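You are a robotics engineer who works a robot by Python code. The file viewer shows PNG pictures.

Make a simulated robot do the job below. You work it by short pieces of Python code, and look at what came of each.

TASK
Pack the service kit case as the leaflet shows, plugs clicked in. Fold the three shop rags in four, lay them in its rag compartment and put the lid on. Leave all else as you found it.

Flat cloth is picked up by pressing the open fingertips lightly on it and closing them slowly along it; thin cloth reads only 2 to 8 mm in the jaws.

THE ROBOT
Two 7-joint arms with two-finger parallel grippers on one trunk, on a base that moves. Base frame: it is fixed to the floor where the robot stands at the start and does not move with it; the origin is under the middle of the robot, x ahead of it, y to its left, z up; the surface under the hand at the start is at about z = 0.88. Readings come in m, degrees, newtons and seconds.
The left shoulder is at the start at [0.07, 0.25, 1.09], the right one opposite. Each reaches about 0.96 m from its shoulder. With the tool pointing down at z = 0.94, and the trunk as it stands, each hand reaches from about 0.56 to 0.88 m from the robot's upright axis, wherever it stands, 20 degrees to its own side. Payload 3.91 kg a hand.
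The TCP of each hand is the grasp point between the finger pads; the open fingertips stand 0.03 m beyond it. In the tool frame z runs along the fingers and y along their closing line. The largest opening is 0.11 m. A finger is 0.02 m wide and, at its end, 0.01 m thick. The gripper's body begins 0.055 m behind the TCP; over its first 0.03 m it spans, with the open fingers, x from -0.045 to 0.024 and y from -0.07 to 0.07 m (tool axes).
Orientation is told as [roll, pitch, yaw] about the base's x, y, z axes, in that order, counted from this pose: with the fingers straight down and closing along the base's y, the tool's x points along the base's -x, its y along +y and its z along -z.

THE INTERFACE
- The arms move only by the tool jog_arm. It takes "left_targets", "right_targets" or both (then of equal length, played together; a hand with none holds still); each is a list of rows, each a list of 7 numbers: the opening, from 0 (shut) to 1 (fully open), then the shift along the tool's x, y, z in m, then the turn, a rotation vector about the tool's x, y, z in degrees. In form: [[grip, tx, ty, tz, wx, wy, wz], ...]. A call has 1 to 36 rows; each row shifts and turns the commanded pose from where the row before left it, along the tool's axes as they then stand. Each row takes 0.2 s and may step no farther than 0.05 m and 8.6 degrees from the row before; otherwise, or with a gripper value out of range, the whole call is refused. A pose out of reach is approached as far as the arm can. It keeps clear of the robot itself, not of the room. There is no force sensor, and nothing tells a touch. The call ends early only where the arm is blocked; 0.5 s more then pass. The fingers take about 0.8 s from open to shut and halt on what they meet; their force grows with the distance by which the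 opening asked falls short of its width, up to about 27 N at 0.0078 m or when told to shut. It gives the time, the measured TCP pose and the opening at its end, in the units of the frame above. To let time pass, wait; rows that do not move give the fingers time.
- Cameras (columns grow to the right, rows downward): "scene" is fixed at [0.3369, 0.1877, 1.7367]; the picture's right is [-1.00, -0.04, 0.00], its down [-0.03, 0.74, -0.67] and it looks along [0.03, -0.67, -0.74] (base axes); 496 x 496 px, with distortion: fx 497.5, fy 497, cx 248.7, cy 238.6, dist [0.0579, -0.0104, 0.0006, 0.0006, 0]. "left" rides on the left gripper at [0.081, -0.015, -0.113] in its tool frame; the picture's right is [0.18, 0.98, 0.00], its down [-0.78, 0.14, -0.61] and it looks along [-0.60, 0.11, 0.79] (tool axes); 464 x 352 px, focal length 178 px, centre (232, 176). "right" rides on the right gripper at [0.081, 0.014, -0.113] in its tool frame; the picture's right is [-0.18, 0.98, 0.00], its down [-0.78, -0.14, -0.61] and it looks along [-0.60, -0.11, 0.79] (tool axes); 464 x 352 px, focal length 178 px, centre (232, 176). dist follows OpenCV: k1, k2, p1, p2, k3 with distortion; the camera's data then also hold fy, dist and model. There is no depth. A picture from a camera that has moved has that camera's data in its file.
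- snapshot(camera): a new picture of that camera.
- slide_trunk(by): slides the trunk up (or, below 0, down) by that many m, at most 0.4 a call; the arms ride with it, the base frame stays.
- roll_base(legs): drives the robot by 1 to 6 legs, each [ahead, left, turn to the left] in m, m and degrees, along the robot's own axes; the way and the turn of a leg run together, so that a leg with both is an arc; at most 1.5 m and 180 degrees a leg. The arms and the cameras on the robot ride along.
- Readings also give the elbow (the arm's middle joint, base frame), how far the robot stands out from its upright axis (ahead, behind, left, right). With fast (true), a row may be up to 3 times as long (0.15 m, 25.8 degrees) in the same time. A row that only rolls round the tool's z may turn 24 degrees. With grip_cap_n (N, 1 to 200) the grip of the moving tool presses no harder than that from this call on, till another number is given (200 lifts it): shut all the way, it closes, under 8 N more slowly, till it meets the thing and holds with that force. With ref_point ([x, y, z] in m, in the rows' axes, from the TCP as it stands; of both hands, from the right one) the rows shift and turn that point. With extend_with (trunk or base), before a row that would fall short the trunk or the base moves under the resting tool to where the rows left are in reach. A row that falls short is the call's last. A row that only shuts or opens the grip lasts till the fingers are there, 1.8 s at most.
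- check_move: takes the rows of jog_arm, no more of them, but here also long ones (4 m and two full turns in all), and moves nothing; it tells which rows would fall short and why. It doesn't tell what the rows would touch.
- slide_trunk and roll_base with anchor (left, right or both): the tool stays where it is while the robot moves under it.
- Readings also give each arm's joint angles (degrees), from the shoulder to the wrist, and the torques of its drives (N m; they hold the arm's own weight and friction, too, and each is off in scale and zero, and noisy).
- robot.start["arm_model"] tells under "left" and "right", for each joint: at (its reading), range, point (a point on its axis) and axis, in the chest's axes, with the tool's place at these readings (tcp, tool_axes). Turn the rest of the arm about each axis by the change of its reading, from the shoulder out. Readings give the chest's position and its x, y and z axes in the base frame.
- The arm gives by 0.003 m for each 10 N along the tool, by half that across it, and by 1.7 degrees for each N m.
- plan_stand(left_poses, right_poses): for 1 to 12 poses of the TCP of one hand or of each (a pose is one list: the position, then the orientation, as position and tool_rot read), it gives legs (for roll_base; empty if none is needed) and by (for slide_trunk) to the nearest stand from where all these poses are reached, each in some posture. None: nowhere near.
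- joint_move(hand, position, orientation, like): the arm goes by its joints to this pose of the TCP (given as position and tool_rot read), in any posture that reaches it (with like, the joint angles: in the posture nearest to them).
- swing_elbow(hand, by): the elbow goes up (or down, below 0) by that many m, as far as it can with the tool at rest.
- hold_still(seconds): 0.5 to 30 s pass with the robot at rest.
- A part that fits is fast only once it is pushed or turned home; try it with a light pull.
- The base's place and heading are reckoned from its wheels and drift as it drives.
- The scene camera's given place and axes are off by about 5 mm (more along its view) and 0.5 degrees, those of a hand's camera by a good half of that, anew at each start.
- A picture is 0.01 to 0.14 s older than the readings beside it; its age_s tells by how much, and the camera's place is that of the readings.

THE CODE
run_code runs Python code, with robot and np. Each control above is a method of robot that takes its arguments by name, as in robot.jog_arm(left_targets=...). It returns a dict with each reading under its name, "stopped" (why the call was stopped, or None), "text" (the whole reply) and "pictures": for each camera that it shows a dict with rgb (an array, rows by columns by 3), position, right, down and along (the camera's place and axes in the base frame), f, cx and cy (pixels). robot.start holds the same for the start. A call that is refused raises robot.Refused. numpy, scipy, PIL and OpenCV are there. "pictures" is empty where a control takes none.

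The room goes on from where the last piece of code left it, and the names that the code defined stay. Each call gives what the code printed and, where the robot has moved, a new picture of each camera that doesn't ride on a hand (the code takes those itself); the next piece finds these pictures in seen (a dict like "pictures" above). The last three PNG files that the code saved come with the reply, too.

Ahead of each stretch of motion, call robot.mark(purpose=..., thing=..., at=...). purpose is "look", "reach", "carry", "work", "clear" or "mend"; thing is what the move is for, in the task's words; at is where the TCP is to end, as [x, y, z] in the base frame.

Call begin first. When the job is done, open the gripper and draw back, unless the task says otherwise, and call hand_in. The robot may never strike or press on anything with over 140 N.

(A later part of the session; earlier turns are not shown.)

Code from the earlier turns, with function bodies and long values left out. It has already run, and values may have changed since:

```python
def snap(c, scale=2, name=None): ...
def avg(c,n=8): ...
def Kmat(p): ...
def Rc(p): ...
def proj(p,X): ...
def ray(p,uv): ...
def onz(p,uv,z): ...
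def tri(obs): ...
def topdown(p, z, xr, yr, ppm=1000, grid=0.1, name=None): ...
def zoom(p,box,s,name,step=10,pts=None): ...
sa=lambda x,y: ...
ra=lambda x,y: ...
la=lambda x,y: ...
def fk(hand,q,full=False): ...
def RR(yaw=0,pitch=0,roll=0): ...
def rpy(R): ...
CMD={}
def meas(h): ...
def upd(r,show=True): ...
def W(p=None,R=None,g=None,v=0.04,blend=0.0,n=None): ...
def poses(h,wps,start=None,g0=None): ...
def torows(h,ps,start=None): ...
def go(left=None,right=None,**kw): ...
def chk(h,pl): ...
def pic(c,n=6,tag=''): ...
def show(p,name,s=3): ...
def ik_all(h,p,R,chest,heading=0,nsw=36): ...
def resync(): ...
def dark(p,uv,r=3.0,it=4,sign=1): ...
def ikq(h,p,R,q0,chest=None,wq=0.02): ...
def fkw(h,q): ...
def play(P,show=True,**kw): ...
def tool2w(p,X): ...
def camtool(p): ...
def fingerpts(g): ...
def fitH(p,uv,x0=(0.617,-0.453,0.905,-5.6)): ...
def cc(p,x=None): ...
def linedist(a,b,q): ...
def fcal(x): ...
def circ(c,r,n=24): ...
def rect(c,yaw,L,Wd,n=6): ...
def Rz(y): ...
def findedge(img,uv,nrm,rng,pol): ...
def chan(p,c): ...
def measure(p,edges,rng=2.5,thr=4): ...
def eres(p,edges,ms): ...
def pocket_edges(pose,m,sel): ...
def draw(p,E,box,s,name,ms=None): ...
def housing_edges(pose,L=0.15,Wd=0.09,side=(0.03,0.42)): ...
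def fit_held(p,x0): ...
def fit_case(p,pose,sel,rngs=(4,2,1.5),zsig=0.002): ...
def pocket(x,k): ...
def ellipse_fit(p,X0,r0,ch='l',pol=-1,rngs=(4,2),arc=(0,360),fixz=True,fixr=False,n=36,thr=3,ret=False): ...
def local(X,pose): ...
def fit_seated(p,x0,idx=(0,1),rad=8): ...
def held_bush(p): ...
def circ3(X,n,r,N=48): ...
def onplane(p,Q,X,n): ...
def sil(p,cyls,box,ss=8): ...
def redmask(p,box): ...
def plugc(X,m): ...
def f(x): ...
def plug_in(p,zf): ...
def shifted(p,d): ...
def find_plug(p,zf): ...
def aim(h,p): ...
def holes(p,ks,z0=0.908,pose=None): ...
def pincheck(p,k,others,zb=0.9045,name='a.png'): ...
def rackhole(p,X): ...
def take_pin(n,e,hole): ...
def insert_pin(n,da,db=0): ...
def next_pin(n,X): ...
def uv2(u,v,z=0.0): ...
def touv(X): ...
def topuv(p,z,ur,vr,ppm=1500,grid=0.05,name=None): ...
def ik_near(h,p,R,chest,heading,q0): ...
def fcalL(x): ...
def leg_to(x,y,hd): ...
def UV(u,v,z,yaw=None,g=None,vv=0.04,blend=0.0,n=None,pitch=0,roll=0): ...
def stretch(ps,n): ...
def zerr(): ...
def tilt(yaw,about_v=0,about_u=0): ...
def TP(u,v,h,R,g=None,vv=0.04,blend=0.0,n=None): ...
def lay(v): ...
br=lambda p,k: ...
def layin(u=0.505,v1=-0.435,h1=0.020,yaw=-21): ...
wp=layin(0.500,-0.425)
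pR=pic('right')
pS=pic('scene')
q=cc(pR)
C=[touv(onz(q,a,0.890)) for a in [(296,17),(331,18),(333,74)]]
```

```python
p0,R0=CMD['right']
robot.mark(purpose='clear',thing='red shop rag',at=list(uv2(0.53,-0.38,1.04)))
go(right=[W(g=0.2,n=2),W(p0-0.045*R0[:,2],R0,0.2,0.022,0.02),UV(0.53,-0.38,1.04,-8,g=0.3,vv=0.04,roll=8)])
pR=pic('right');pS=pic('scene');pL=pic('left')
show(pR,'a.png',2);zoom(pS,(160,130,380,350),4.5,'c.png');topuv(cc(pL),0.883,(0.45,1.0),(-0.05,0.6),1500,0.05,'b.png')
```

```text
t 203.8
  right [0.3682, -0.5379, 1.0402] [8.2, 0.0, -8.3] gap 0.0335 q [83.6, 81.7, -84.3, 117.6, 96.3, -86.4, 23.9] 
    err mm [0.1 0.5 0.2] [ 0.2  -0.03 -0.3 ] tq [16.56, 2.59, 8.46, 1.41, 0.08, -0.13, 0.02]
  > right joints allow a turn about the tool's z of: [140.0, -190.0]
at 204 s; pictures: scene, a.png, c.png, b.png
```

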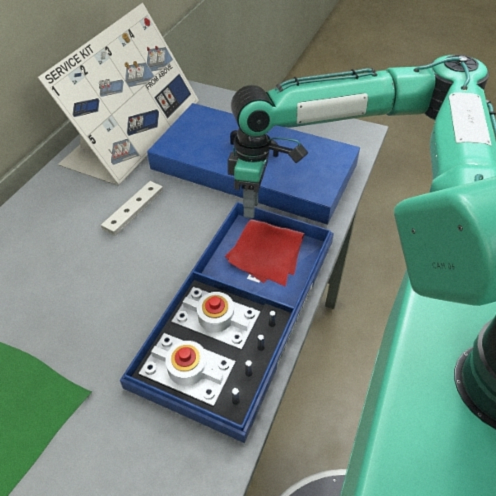

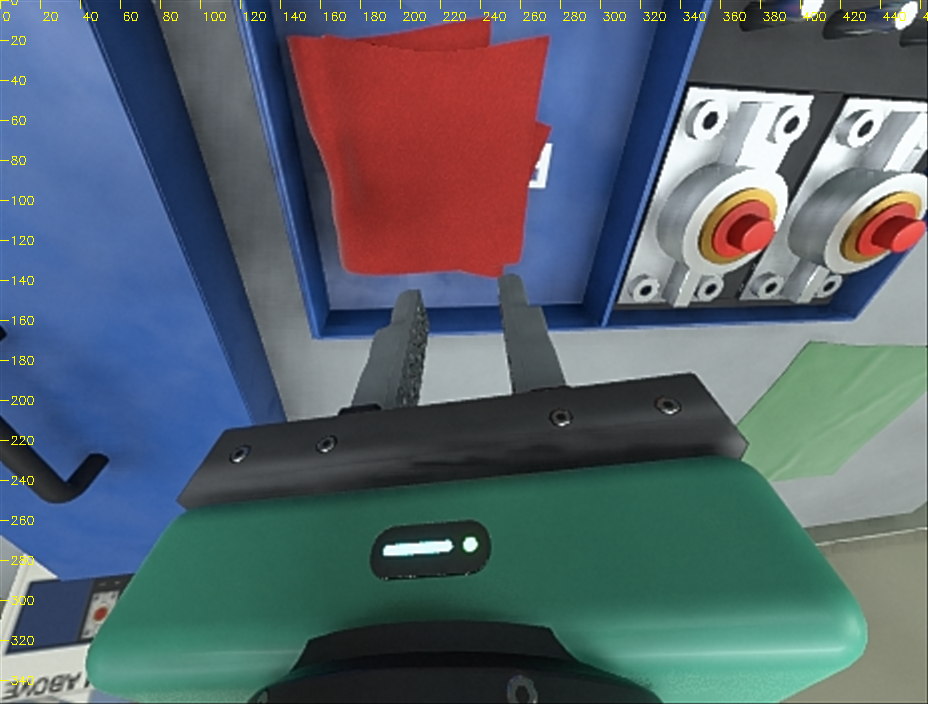

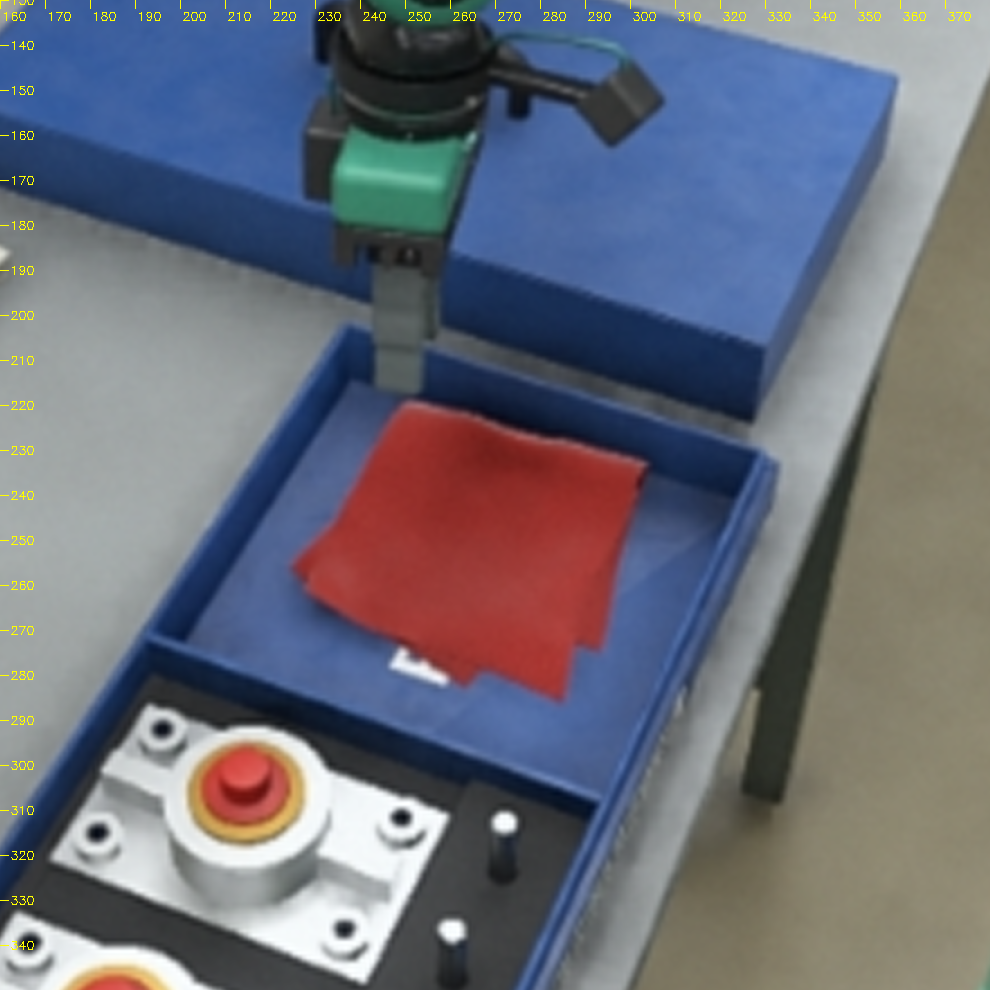

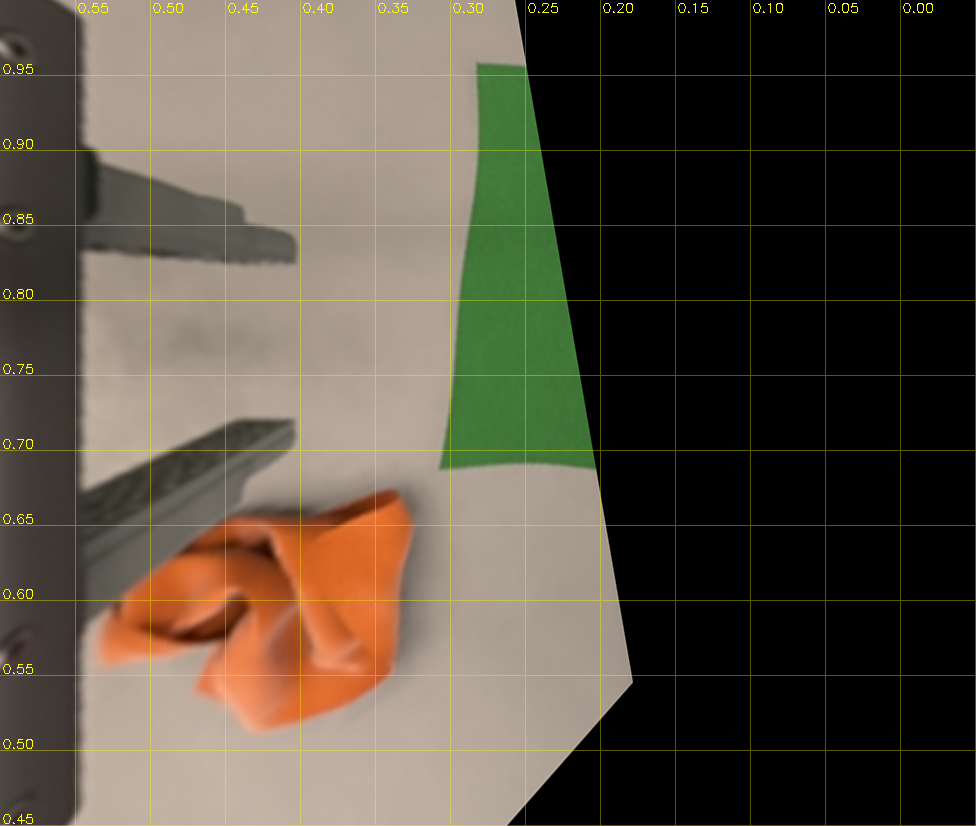

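```python
robot.mark(purpose='reach',thing='green shop rag (middles of its side edges)',at=list(uv2(0.803,0.047,0.9125)))
wr=[UV(0.66,-0.17,1.07,30,g=0.4,vv=0.045,blend=0.08),UV(0.80,0.045,0.99,74,g=0.46,vv=0.04)]
PR=poses('right',wr);print(len(PR))
PL=poses('left',[UV(0.82,0.268,0.99,66,g=0.46,n=len(PR))])
# line between the two pinch points sets the yaw
print(np.degrees(np.arctan2(0.822-0.801,0.291-0.022)))
wr[-1]=UV(0.80,0.045,0.99,66,g=0.46,vv=0.04);PR=poses('right',wr);PL=poses('left',[UV(0.82,0.268,0.99,66,g=0.46,n=len(PR))])
play({'left':PL,'right':PR})
pR=pic('right');pL=pic('left');pS=pic('scene')
topuv(cc(pR),0.883,(0.6,1.02),(-0.08,0.36),2200,0.05,'a.png');topuv(cc(pL),0.883,(0.6,1.02),(-0.08,0.36),2200,0.05,'b.png')
```

```text
13
4.463851181968353
t 207.6
  left [0.8612, -0.0298, 0.9905] [0.1, 0.2, 66.0] gap 0.0502 q [84.2, 28.7, -87.4, 63.8, -94.5, 87.4, -59.1] 
    err mm [-1.  -1.2  0.5] [-0.14  0.17 -0.  ] tq [33.38, 0.19, 13.97, 1.94, 0.26, 0.65, -0.32]
  right [0.7679, -0.2313, 0.9904] [-0.3, -0.1, 65.9] gap 0.0505 q [84.4, 4.7, -88.0, 54.5, 84.2, -87.6, -36.0] 
    err mm [0.8 0.  0.4] [-0.03 -0.31 -0.1 ] tq [40.4, -0.83, 7.33, 1.93, -0.02, -0.18, -0.04]
  > left joints allow a turn about the tool's z of: [110.0, -230.0]
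  > right joints allow a turn about the tool's z of: [210.0, -130.0]
at 208 s; pictures: scene, a.png, b.png
```

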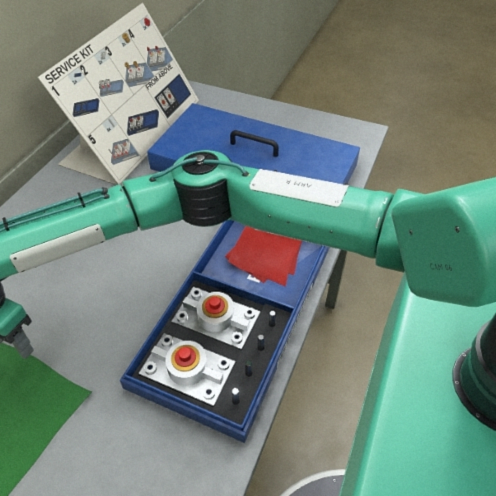

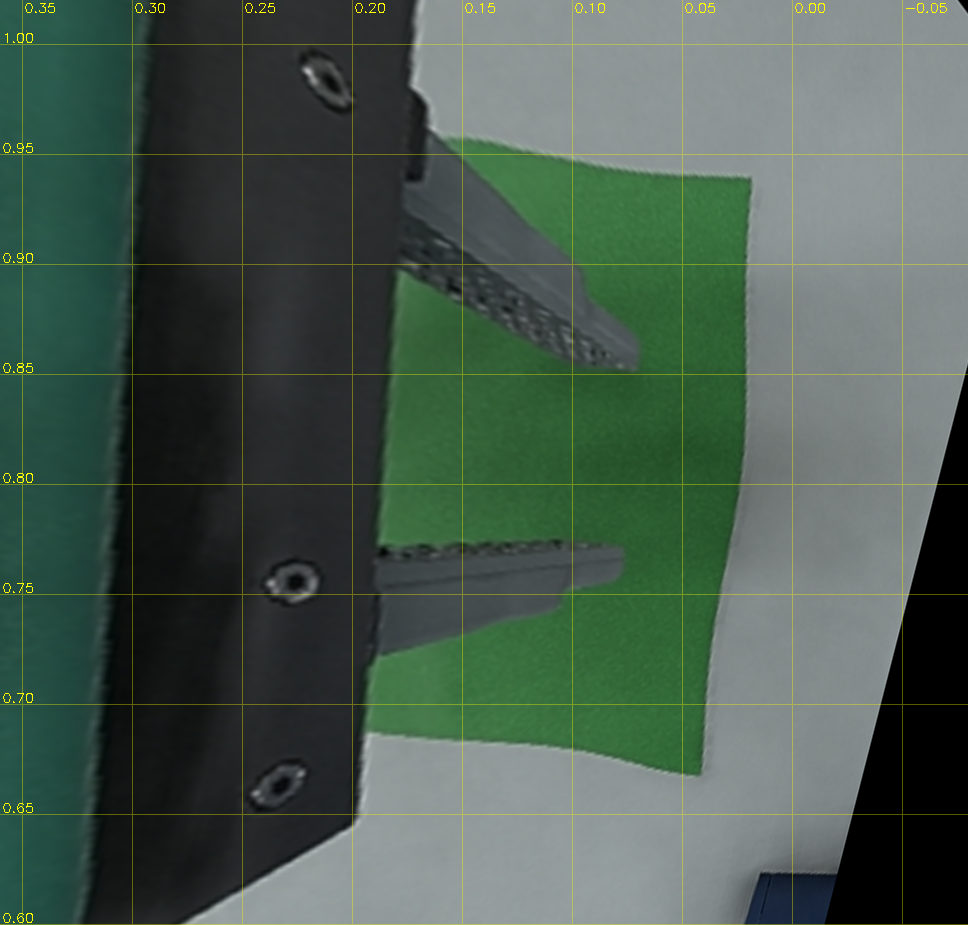

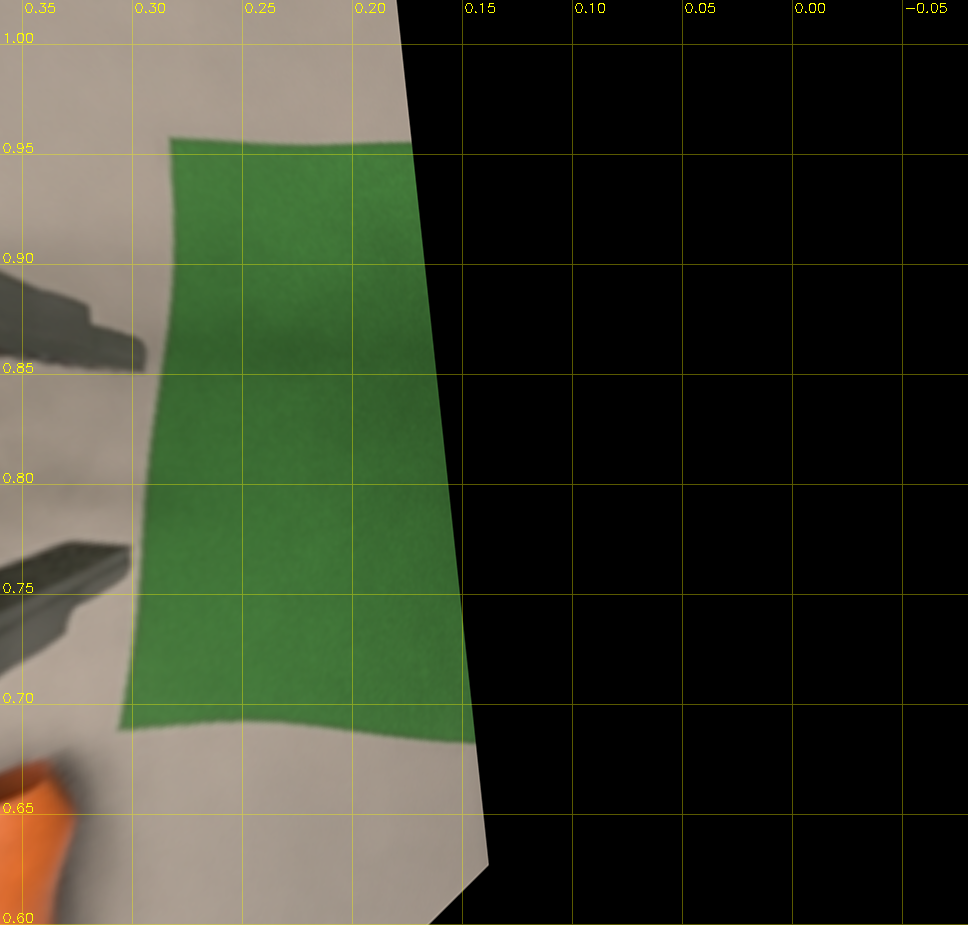

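```python
pr=aim('right',uv2(0.8045,0.047,0.91));pl=aim('left',uv2(0.823,0.267,0.91))
def dn(p,z=0.9093): return [W([p[0],p[1],0.925],RR(65.5),None,0.025,0.005),W([p[0],p[1],z],None,None,0.007)]
go(left=dn(pl),right=dn(pr))
print(touv(meas('left')[0]).round(4),touv(meas('right')[0]).round(4),zerr())
```

```text
t 209.0
  left [0.8646, -0.031, 0.9143] [-0.3, 0.1, 65.4] gap 0.0502 q [78.5, 26.5, -88.9, 59.0, -96.9, 80.7, -61.7] 
    err mm [-1.1 -1.6  5. ] [-0.22 -0.23 -0.1 ] tq [25.46, 0.3, 10.12, 1.4, 0.49, 0.71, -0.29]
  right [0.7712, -0.2308, 0.9137] [-0.5, -0.1, 65.4] gap 0.0505 q [79.0, 2.2, -91.0, 48.6, 82.2, -81.2, -38.2] 
    err mm [-0.1  0.2  4.4] [-0.12 -0.5  -0.1 ] tq [35.3, -1.77, 4.48, 1.72, 0.3, -0.31, 0.14]
  > left joints allow a turn about the tool's z of: [110.0, -230.0]
  > right joints allow a turn about the tool's z of: [210.0, -130.0]
[0.8231 0.2666 0.9143] [0.8036 0.0469 0.9137] {'left': 5.0, 'right': 4.4}
at 209 s; pictures: scene
```

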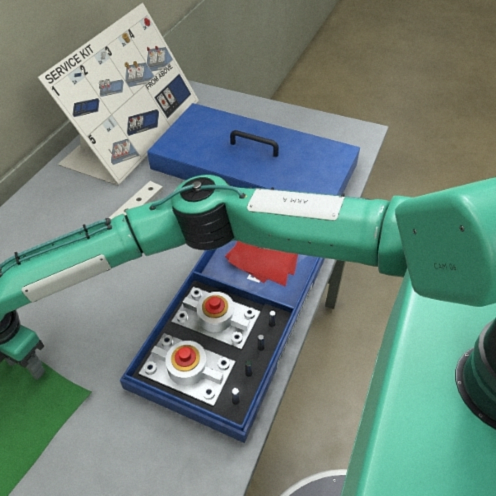

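```python
robot.mark(purpose='work',thing='green shop rag (pinch for the first fold)',at=list(meas('right')[0]))
go(left=[W(g=0.0,n=8),W(n=1)],right=[W(g=0.0,n=8),W(n=1)])
pR=pic('right');pL=pic('left')
topuv(cc(pR),0.883,(0.6,1.02),(-0.08,0.36),2200,0.05,'a.png');topuv(cc(pL),0.883,(0.6,1.02),(-0.08,0.36),2200,0.05,'b.png');show(pR,'c.png',2)
```

```text
t 211.4
  left [0.8647, -0.0317, 0.9144] [0.0, 0.0, 65.1] gap 0.0025 q [78.6, 26.2, -89.0, 58.5, -96.8, 81.1, -62.2] 
    err mm [-1.  -2.3  5.1] [ 0.   0.  -0.4] tq [26.21, 1.04, 9.69, 0.76, -0.07, 0.59, -0.35]
  right [0.7727, -0.2316, 0.9133] [-0.3, -0.2, 65.3] gap 0.0025 q [79.0, 1.9, -90.7, 47.8, 82.3, -81.3, -38.6] 
    err mm [ 1.4 -0.6  4. ] [ 0.06 -0.36 -0.2 ] tq [33.29, -0.77, 5.17, 1.86, 0.18, -0.56, 0.03]
  > left joints allow a turn about the tool's z of: [110.0, -230.0]
  > right joints allow a turn about the tool's z of: [210.0, -130.0]
at 211 s; pictures: scene, a.png, b.png, c.png
```

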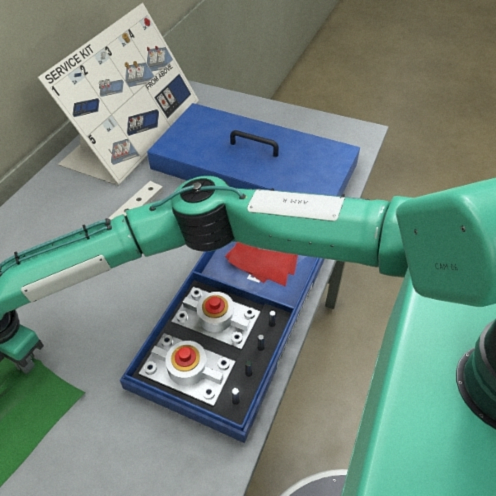

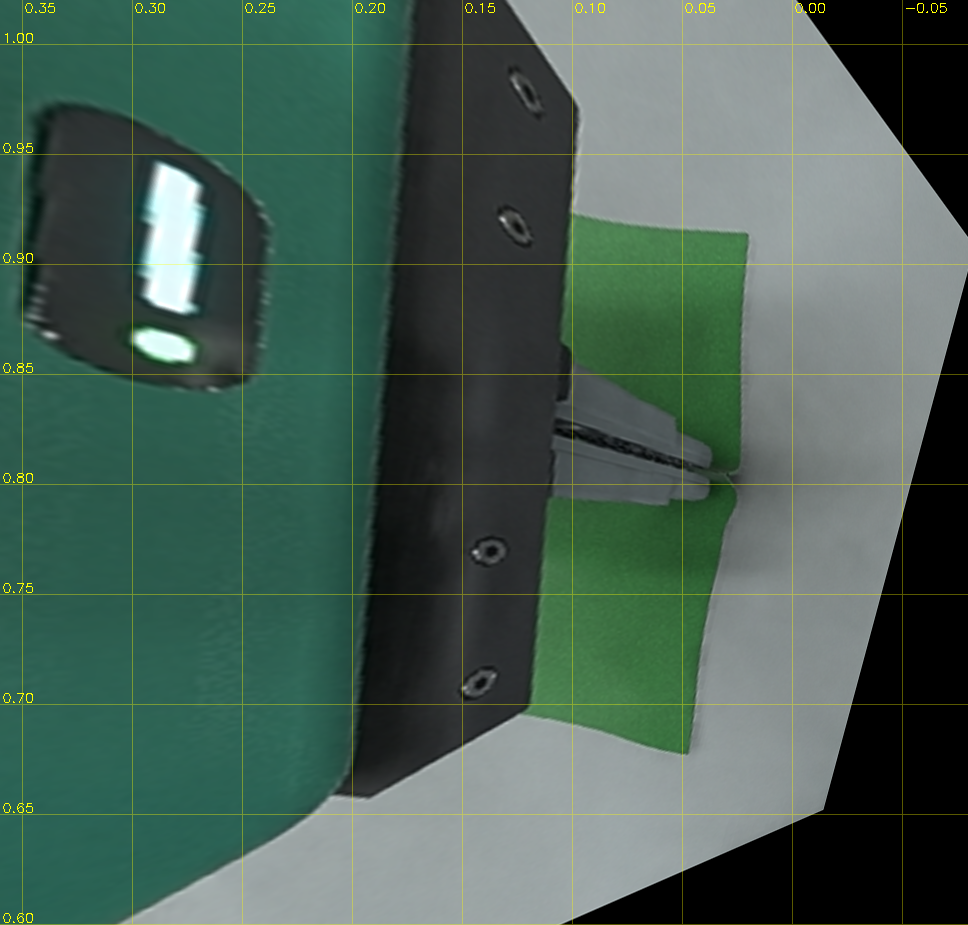

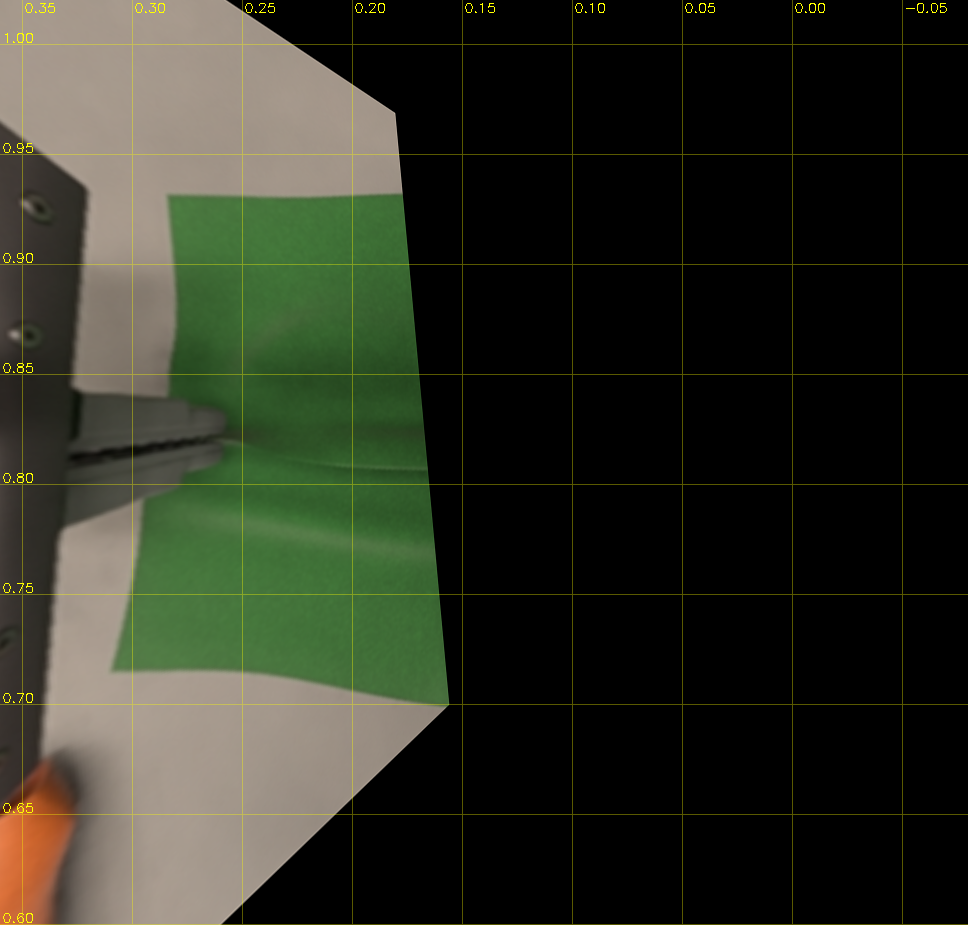

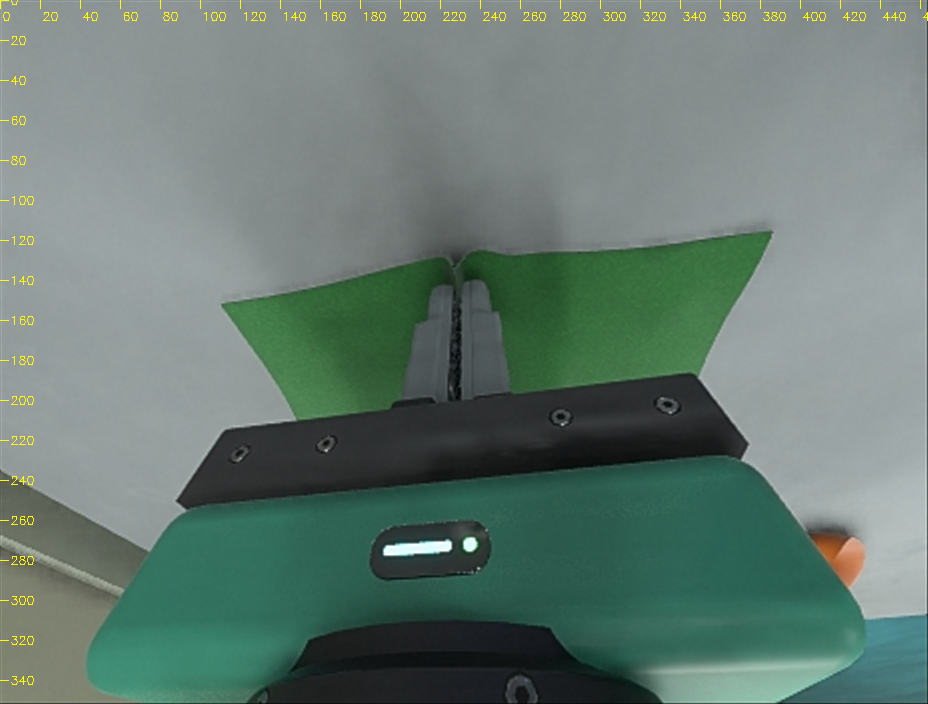

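```python
def lay2(v,u0=0.795): return [TP(u0,v,0.130,tilt(70,-3),vv=0.02,blend=0.01),TP(u0-0.058,v,0.068,tilt(70,-13),vv=0.018,blend=0.02),TP(u0-0.112,v,0.026,tilt(70,-22),vv=0.018,blend=0.01),TP(u0-0.135,v,0.012,tilt(70,-25),vv=0.014)]
WR=[UV(0.8045,0.047,0.96,65.5,vv=0.016,blend=0.01),UV(0.812,0.047,1.062,70,vv=0.02,blend=0.0)]+lay2(0.047)
WL=[UV(0.823,0.267,0.96,65.5,vv=0.016,blend=0.01),UV(0.812,0.268,1.062,70,vv=0.02,blend=0.0)]+lay2(0.268)
r=chk('right',[(w['p'],w['R']) for w in WR]+[(uv2(0.68,0.06,0.98),RR(50)),(uv2(0.72,0.165,0.98),RR(-20)),(uv2(0.72,0.165,0.909),RR(-20)),(uv2(0.71,0.16,1.10),RR(-20))])
r=chk('left',[(w['p'],w['R']) for w in WL])
```

```text
every row is in reach
every row is in reach
at 211 s; pictures: scene
```

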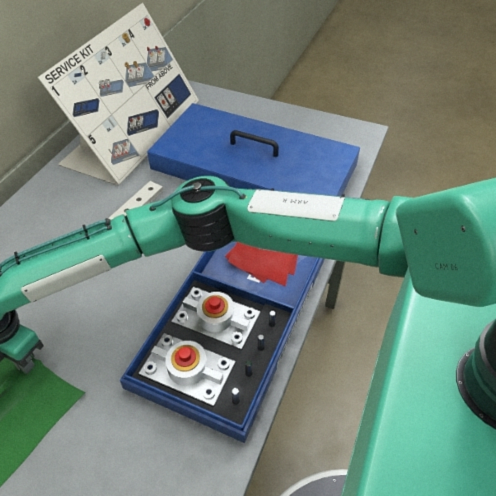

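```python
robot.mark(purpose='work',thing='green shop rag (first fold)',at=list(WR[-1]['p']))
go(left=WL[:2],right=WR[:2])
pR=pic('right');pL=pic('left');pS=pic('scene')
show(pR,'a.png',2);show(pL,'b.png',2);zoom(pS,(0,260,200,496),4,'c.png')
```

```text
t 214.4
  left [0.8532, -0.0269, 1.0619] [0.2, 0.3, 69.8] gap 0.0025 q [89.1, 30.1, -85.3, 66.9, -92.3, 93.4, -53.6] 
    err mm [-1.5 -1.  -0.1] [-0.21  0.29 -0.2 ] tq [32.15, -0.27, 14.75, 1.71, 0.25, 0.6, -0.25]
  right [0.7791, -0.2341, 1.0631] [0.0, -0.1, 69.8] gap 0.0025 q [90.2, 3.2, -86.9, 50.9, 88.1, -92.2, -42.0] 
    err mm [-0.  -0.5  1.1] [ 0.09 -0.03 -0.2 ] tq [41.92, -0.3, 6.57, 2.39, -0.21, -0.15, -0.02]
  > left joints allow a turn about the tool's z of: [110.0, -220.0]
  > right joints allow a turn about the tool's z of: [210.0, -120.0]
at 215 s; pictures: scene, a.png, b.png, c.png
```

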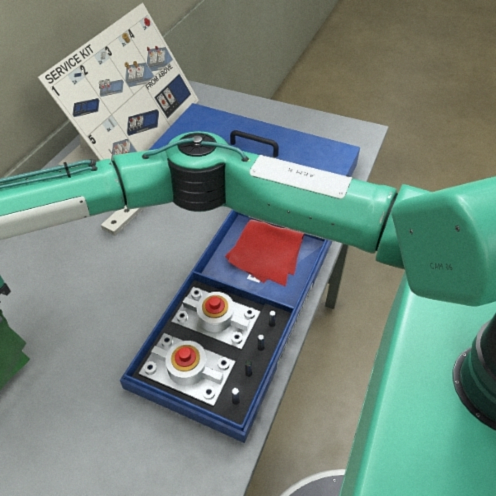

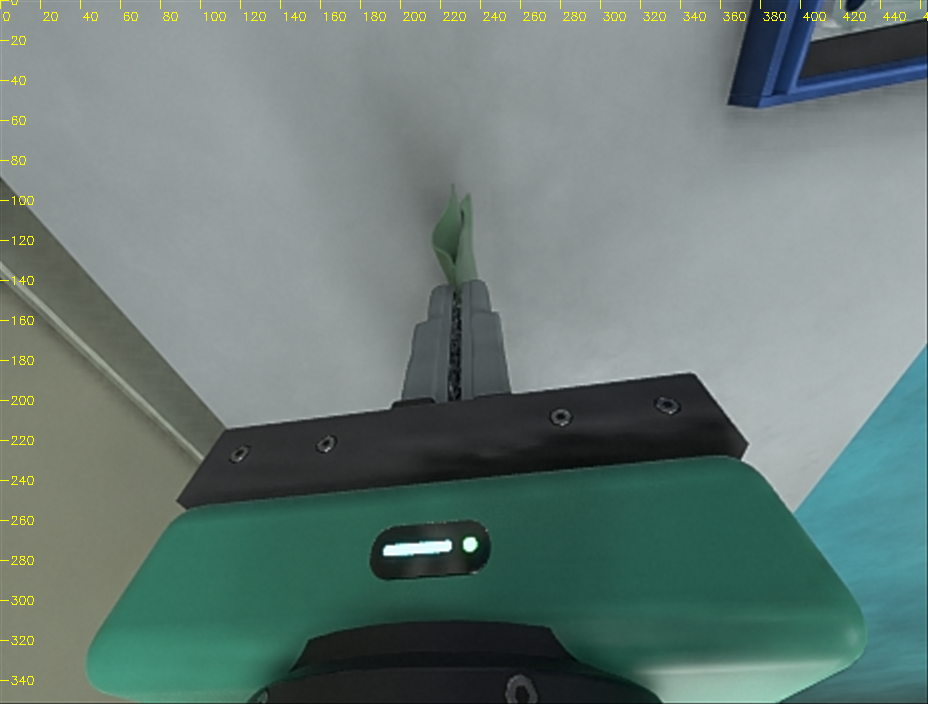

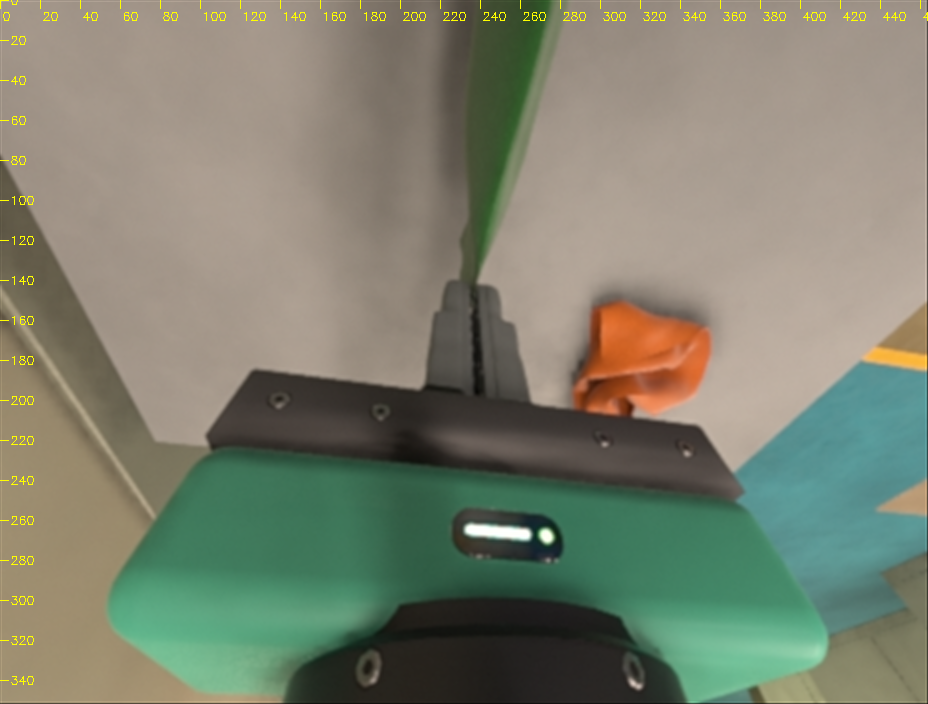

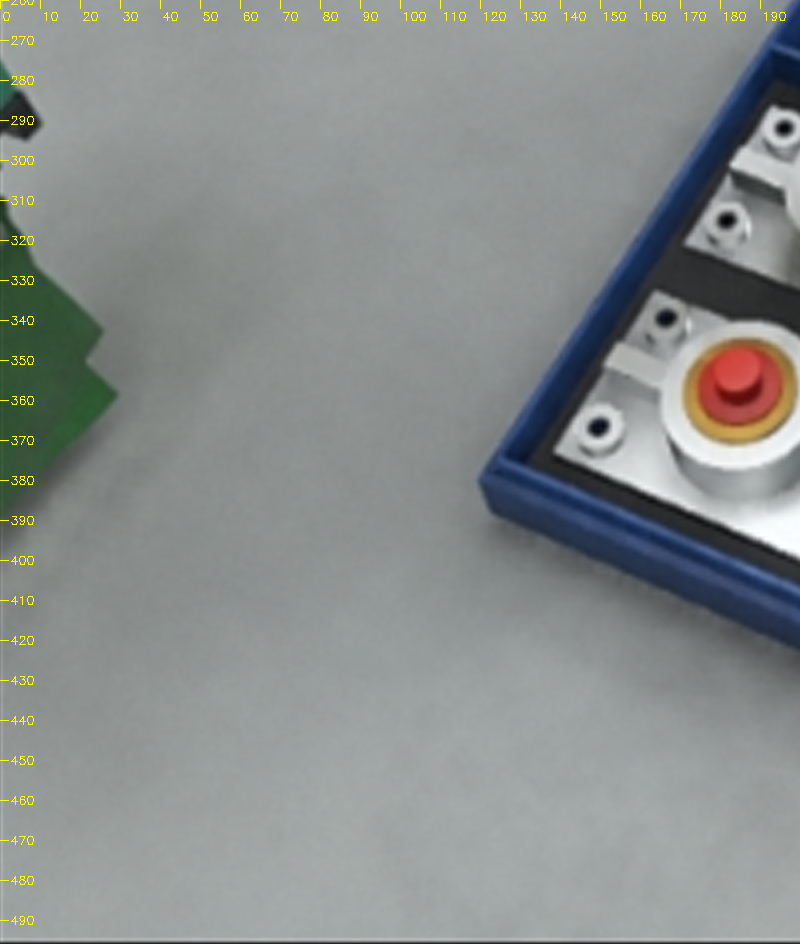

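```python
go(left=WL[2:],right=WR[2:])
pR=pic('right');pL=pic('left');pS=pic('scene')
topuv(cc(pR),0.884,(0.55,0.9),(-0.08,0.36),2200,0.05,'a.png');topuv(cc(pL),0.884,(0.55,0.9),(-0.08,0.36),2200,0.05,'b.png');show(pR,'c.png',2)
```

```text
t 218.5
  left [0.699, 0.0302, 0.9233] [-24.8, 0.1, 69.8] gap 0.0025 q [73.9, 51.9, -92.9, 115.6, -129.7, 71.0, -19.0] 
    err mm [-0.9 -0.2  1.3] [-0.03  0.22 -0.2 ] tq [22.22, 2.11, 15.2, 3.88, -0.28, 0.56, -0.28]
  right [0.6235, -0.177, 0.9231] [-24.9, 0.0, 69.9] gap 0.0025 q [80.4, 17.6, -100.2, 102.5, 52.4, -79.0, 1.9] 
    err mm [-0.9  0.2  1.1] [ 0.03  0.09 -0.1 ] tq [33.97, -0.43, 9.35, 2.1, -0.68, -0.16, 0.0]
  > left joints allow a turn about the tool's z of: [180.0, -240.0]
  > right joints allow a turn about the tool's z of: [230.0, -200.0]
at 219 s; pictures: scene, a.png, b.png, c.png
```

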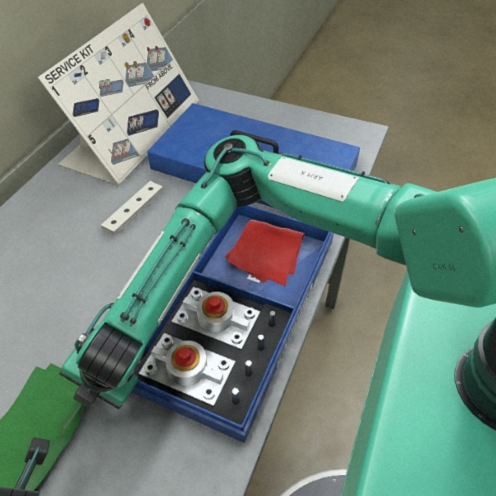

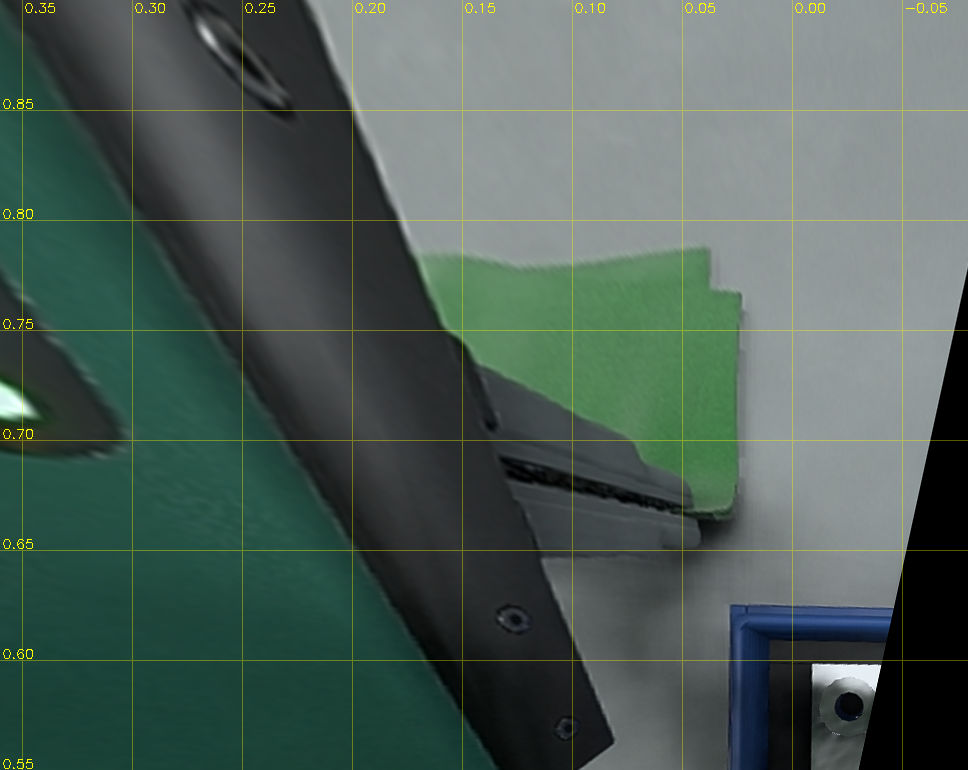

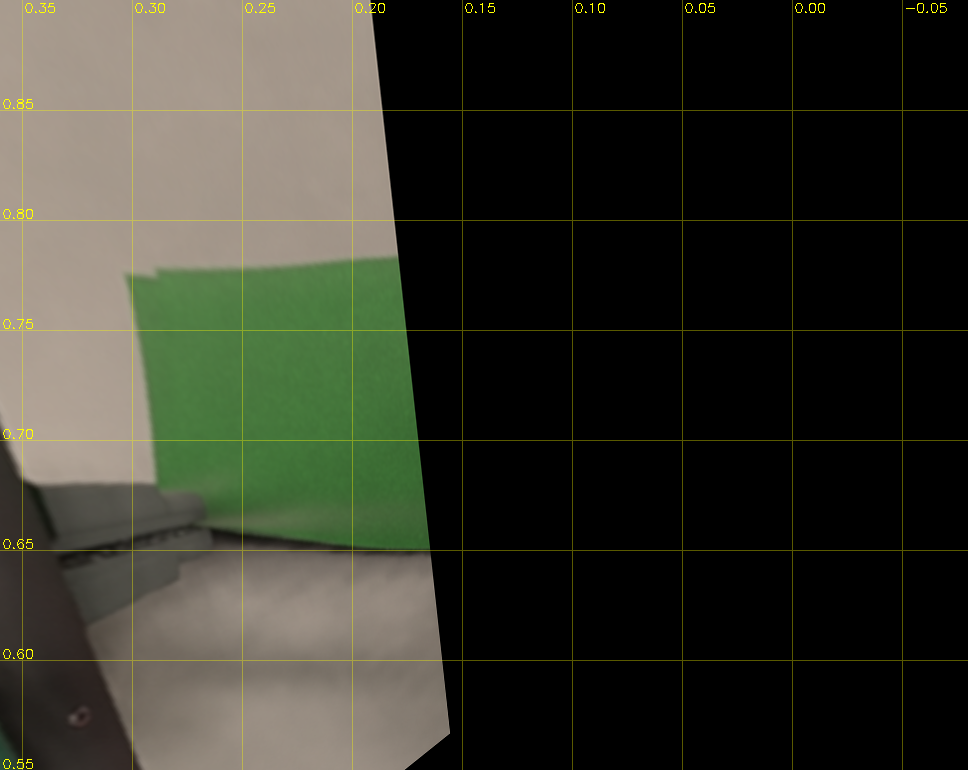

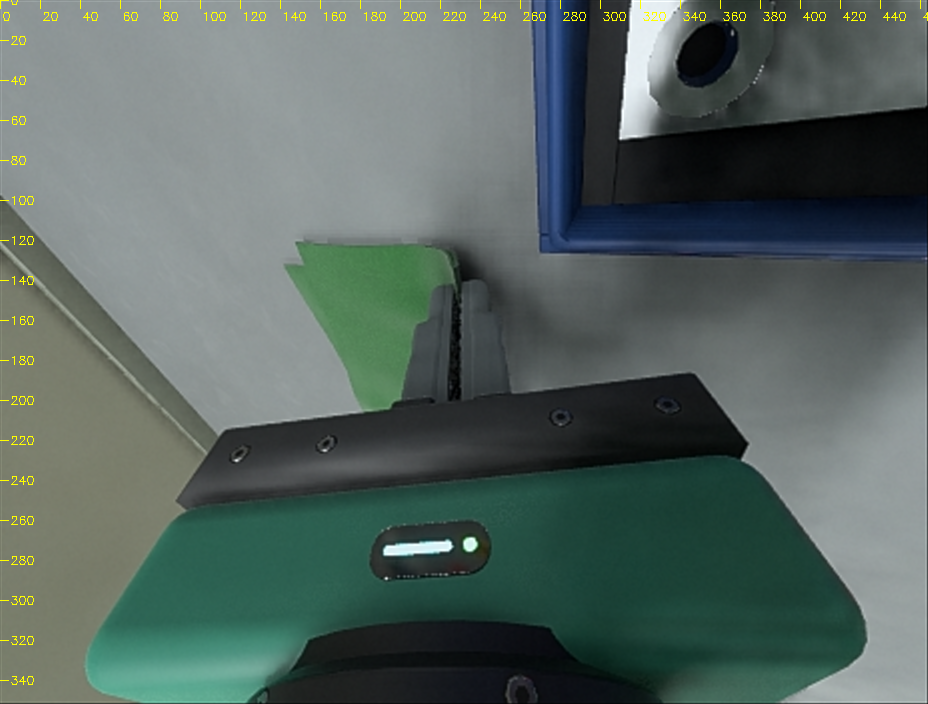

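```python
robot.mark(purpose='clear',thing='green shop rag',at=list(uv2(0.715,0.168,0.99)))
pr,Rr=CMD['right'];pl,Rl=CMD['left']
go(left=[W(g=0.2,n=2)],right=[W(g=0.2,n=2)],show=False)
robot.mark(purpose='reach',thing='green shop rag (middle, for the second fold)',at=list(uv2(0.715,0.168,0.9125)))
PR=poses('right',[W(pr-0.05*Rr[:,2],Rr,0.2,0.022,0.02),UV(0.715,0.165,1.0,-20,g=0.46,vv=0.03)])
PL=poses('left',[W(pl-0.06*Rl[:,2],Rl,0.2,0.024,0.02),UV(0.62,0.47,1.07,70,g=0.46,vv=0.03)])
print(len(PR),len(PL))
play({'left':PL,'right':PR})
pR=pic('right');pL=pic('left');pS=pic('scene')
topuv(cc(pR),0.885,(0.55,0.9),(-0.04,0.36),2200,0.05,'a.png');show(pL,'b.png',2.5)
```

```text
15 10
t 223.9
  left [0.7424, 0.2287, 1.0701] [0.0, 0.2, 69.9] gap 0.0505 q [88.1, 70.0, -84.0, 103.8, -89.7, 94.0, -56.3] 
    err mm [-1.  -0.9  0.1] [-0.19  0.07 -0.1 ] tq [19.67, 0.19, 16.13, 0.63, 0.27, 0.59, -0.32]
  right [0.728, -0.0899, 1.0015] [0.2, 0.2, -20.2] gap 0.0505 q [77.9, -4.7, -76.9, 61.4, 72.7, -95.9, 64.1] 
    err mm [-0.3 -0.4  1.5] [ 0.26  0.12 -0.2 ] tq [37.87, -3.08, 7.61, 2.88, -0.18, 0.01, 0.02]
  > left joints allow a turn about the tool's z of: [110.0, -220.0]
  > right joints allow a turn about the tool's z of: [110.0, -230.0]
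at 224 s; pictures: scene, a.png, b.png
```

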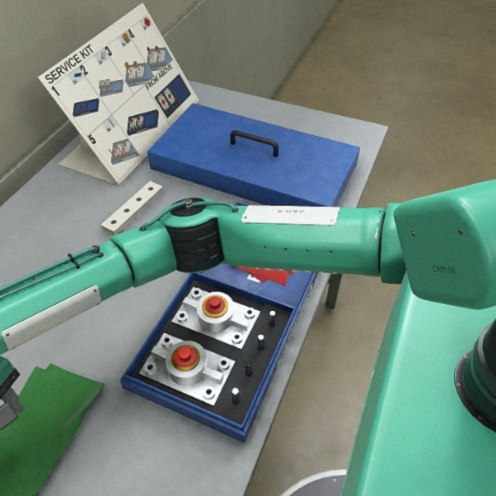

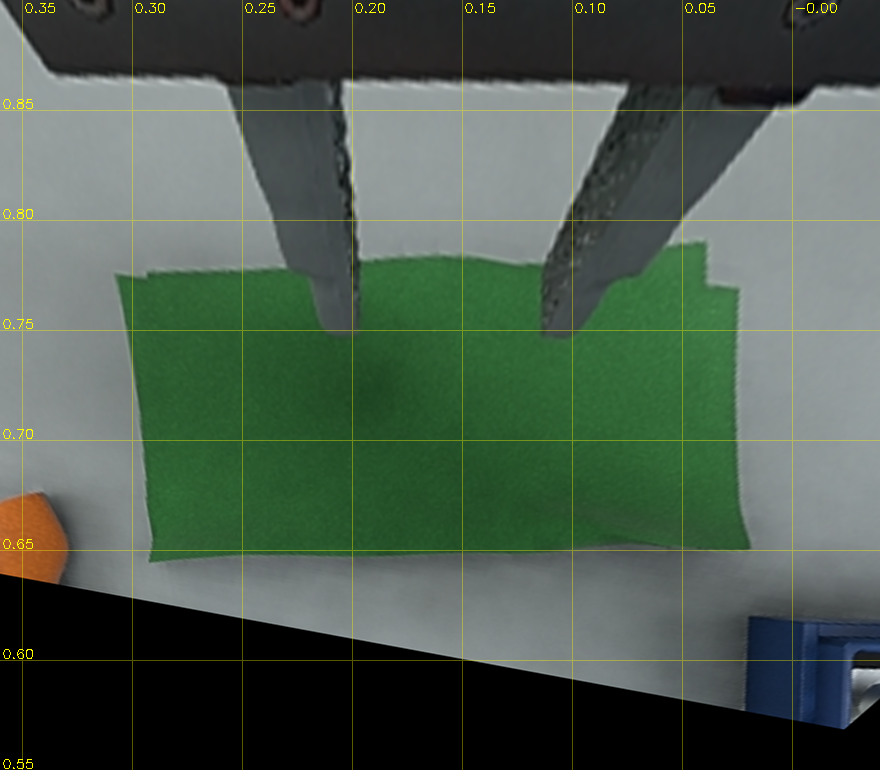

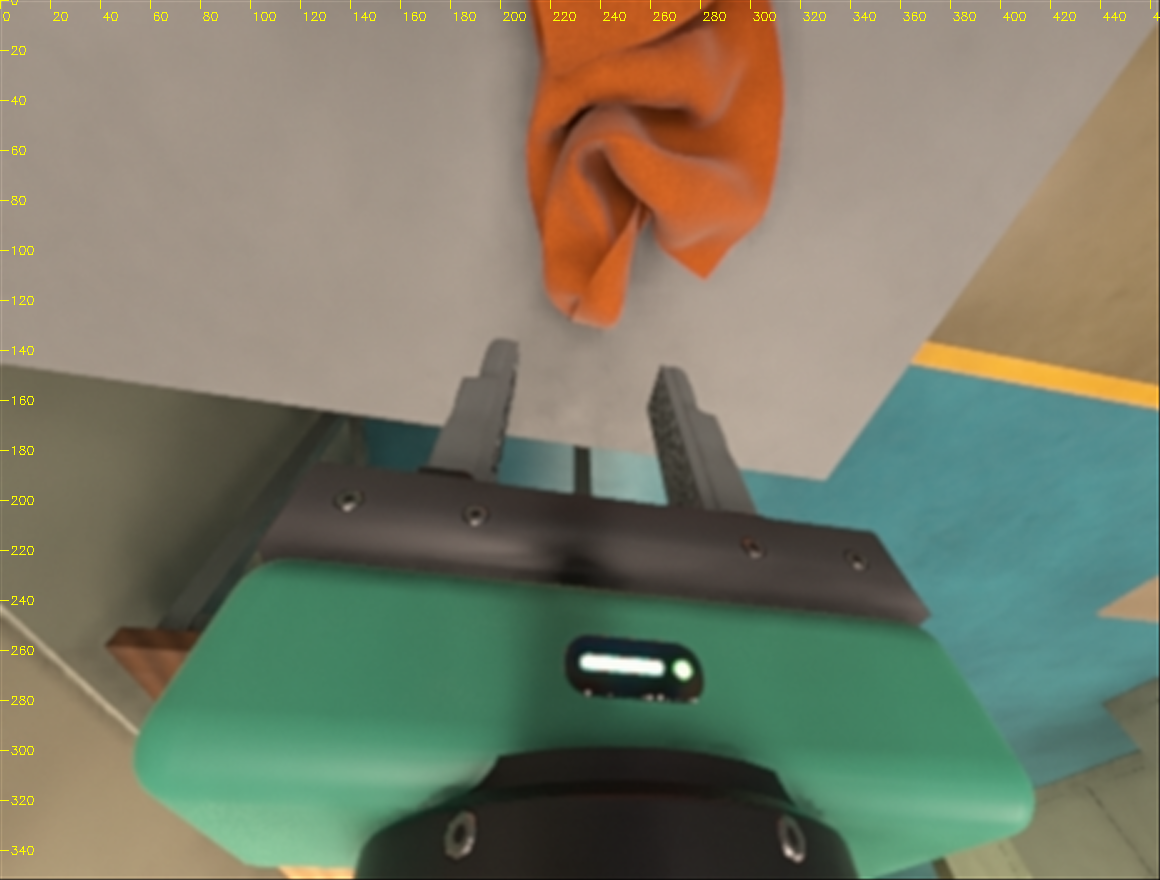

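```python
LO1=pL;RG1=pR
p=aim('right',uv2(0.714,0.166,0.91))
go(right=[W([p[0],p[1],0.926],RR(-17.5),None,0.025,0.005),W([p[0],p[1],0.9095],None,None,0.007)])
print(touv(meas('right')[0]).round(4),zerr())
robot.mark(purpose='work',thing='green shop rag (pinch for the second fold)',at=list(meas('right')[0]))
go(right=[W(g=0.0,n=8),W(n=1)])
pR=pic('right');RG2=pR
topuv(cc(pR),0.885,(0.55,0.9),(-0.04,0.36),2200,0.05,'a.png');show(pR,'b.png',2)
```

```text
t 225.7
  right [0.7283, -0.0876, 0.9146] [0.2, -0.1, -17.6] gap 0.0505 q [72.2, -5.8, -81.2, 57.2, 69.3, -88.7, 59.5] 
    err mm [0.3 0.2 5.1] [ 0.16 -0.16 -0.1 ] tq [29.62, -1.67, 4.42, 3.42, -0.04, 0.05, 0.02]
  > right joints allow a turn about the tool's z of: [120.0, -230.0]
[0.7143 0.1668 0.9146] {'left': 0.2, 'right': 5.1}
t 232.6
  right [0.7285, -0.0874, 0.9147] [0.2, 0.1, -17.3] gap 0.0071 q [72.2, -5.9, -81.1, 57.0, 69.4, -88.8, 59.0] 
    err mm [0.5 0.4 5.2] [0.22 0.04 0.2 ] tq [30.67, -1.41, 4.68, 2.32, -0.26, -0.24, 0.07]
  > right joints allow a turn about the tool's z of: [120.0, -230.0]
at 233 s; pictures: scene, a.png, b.png
```

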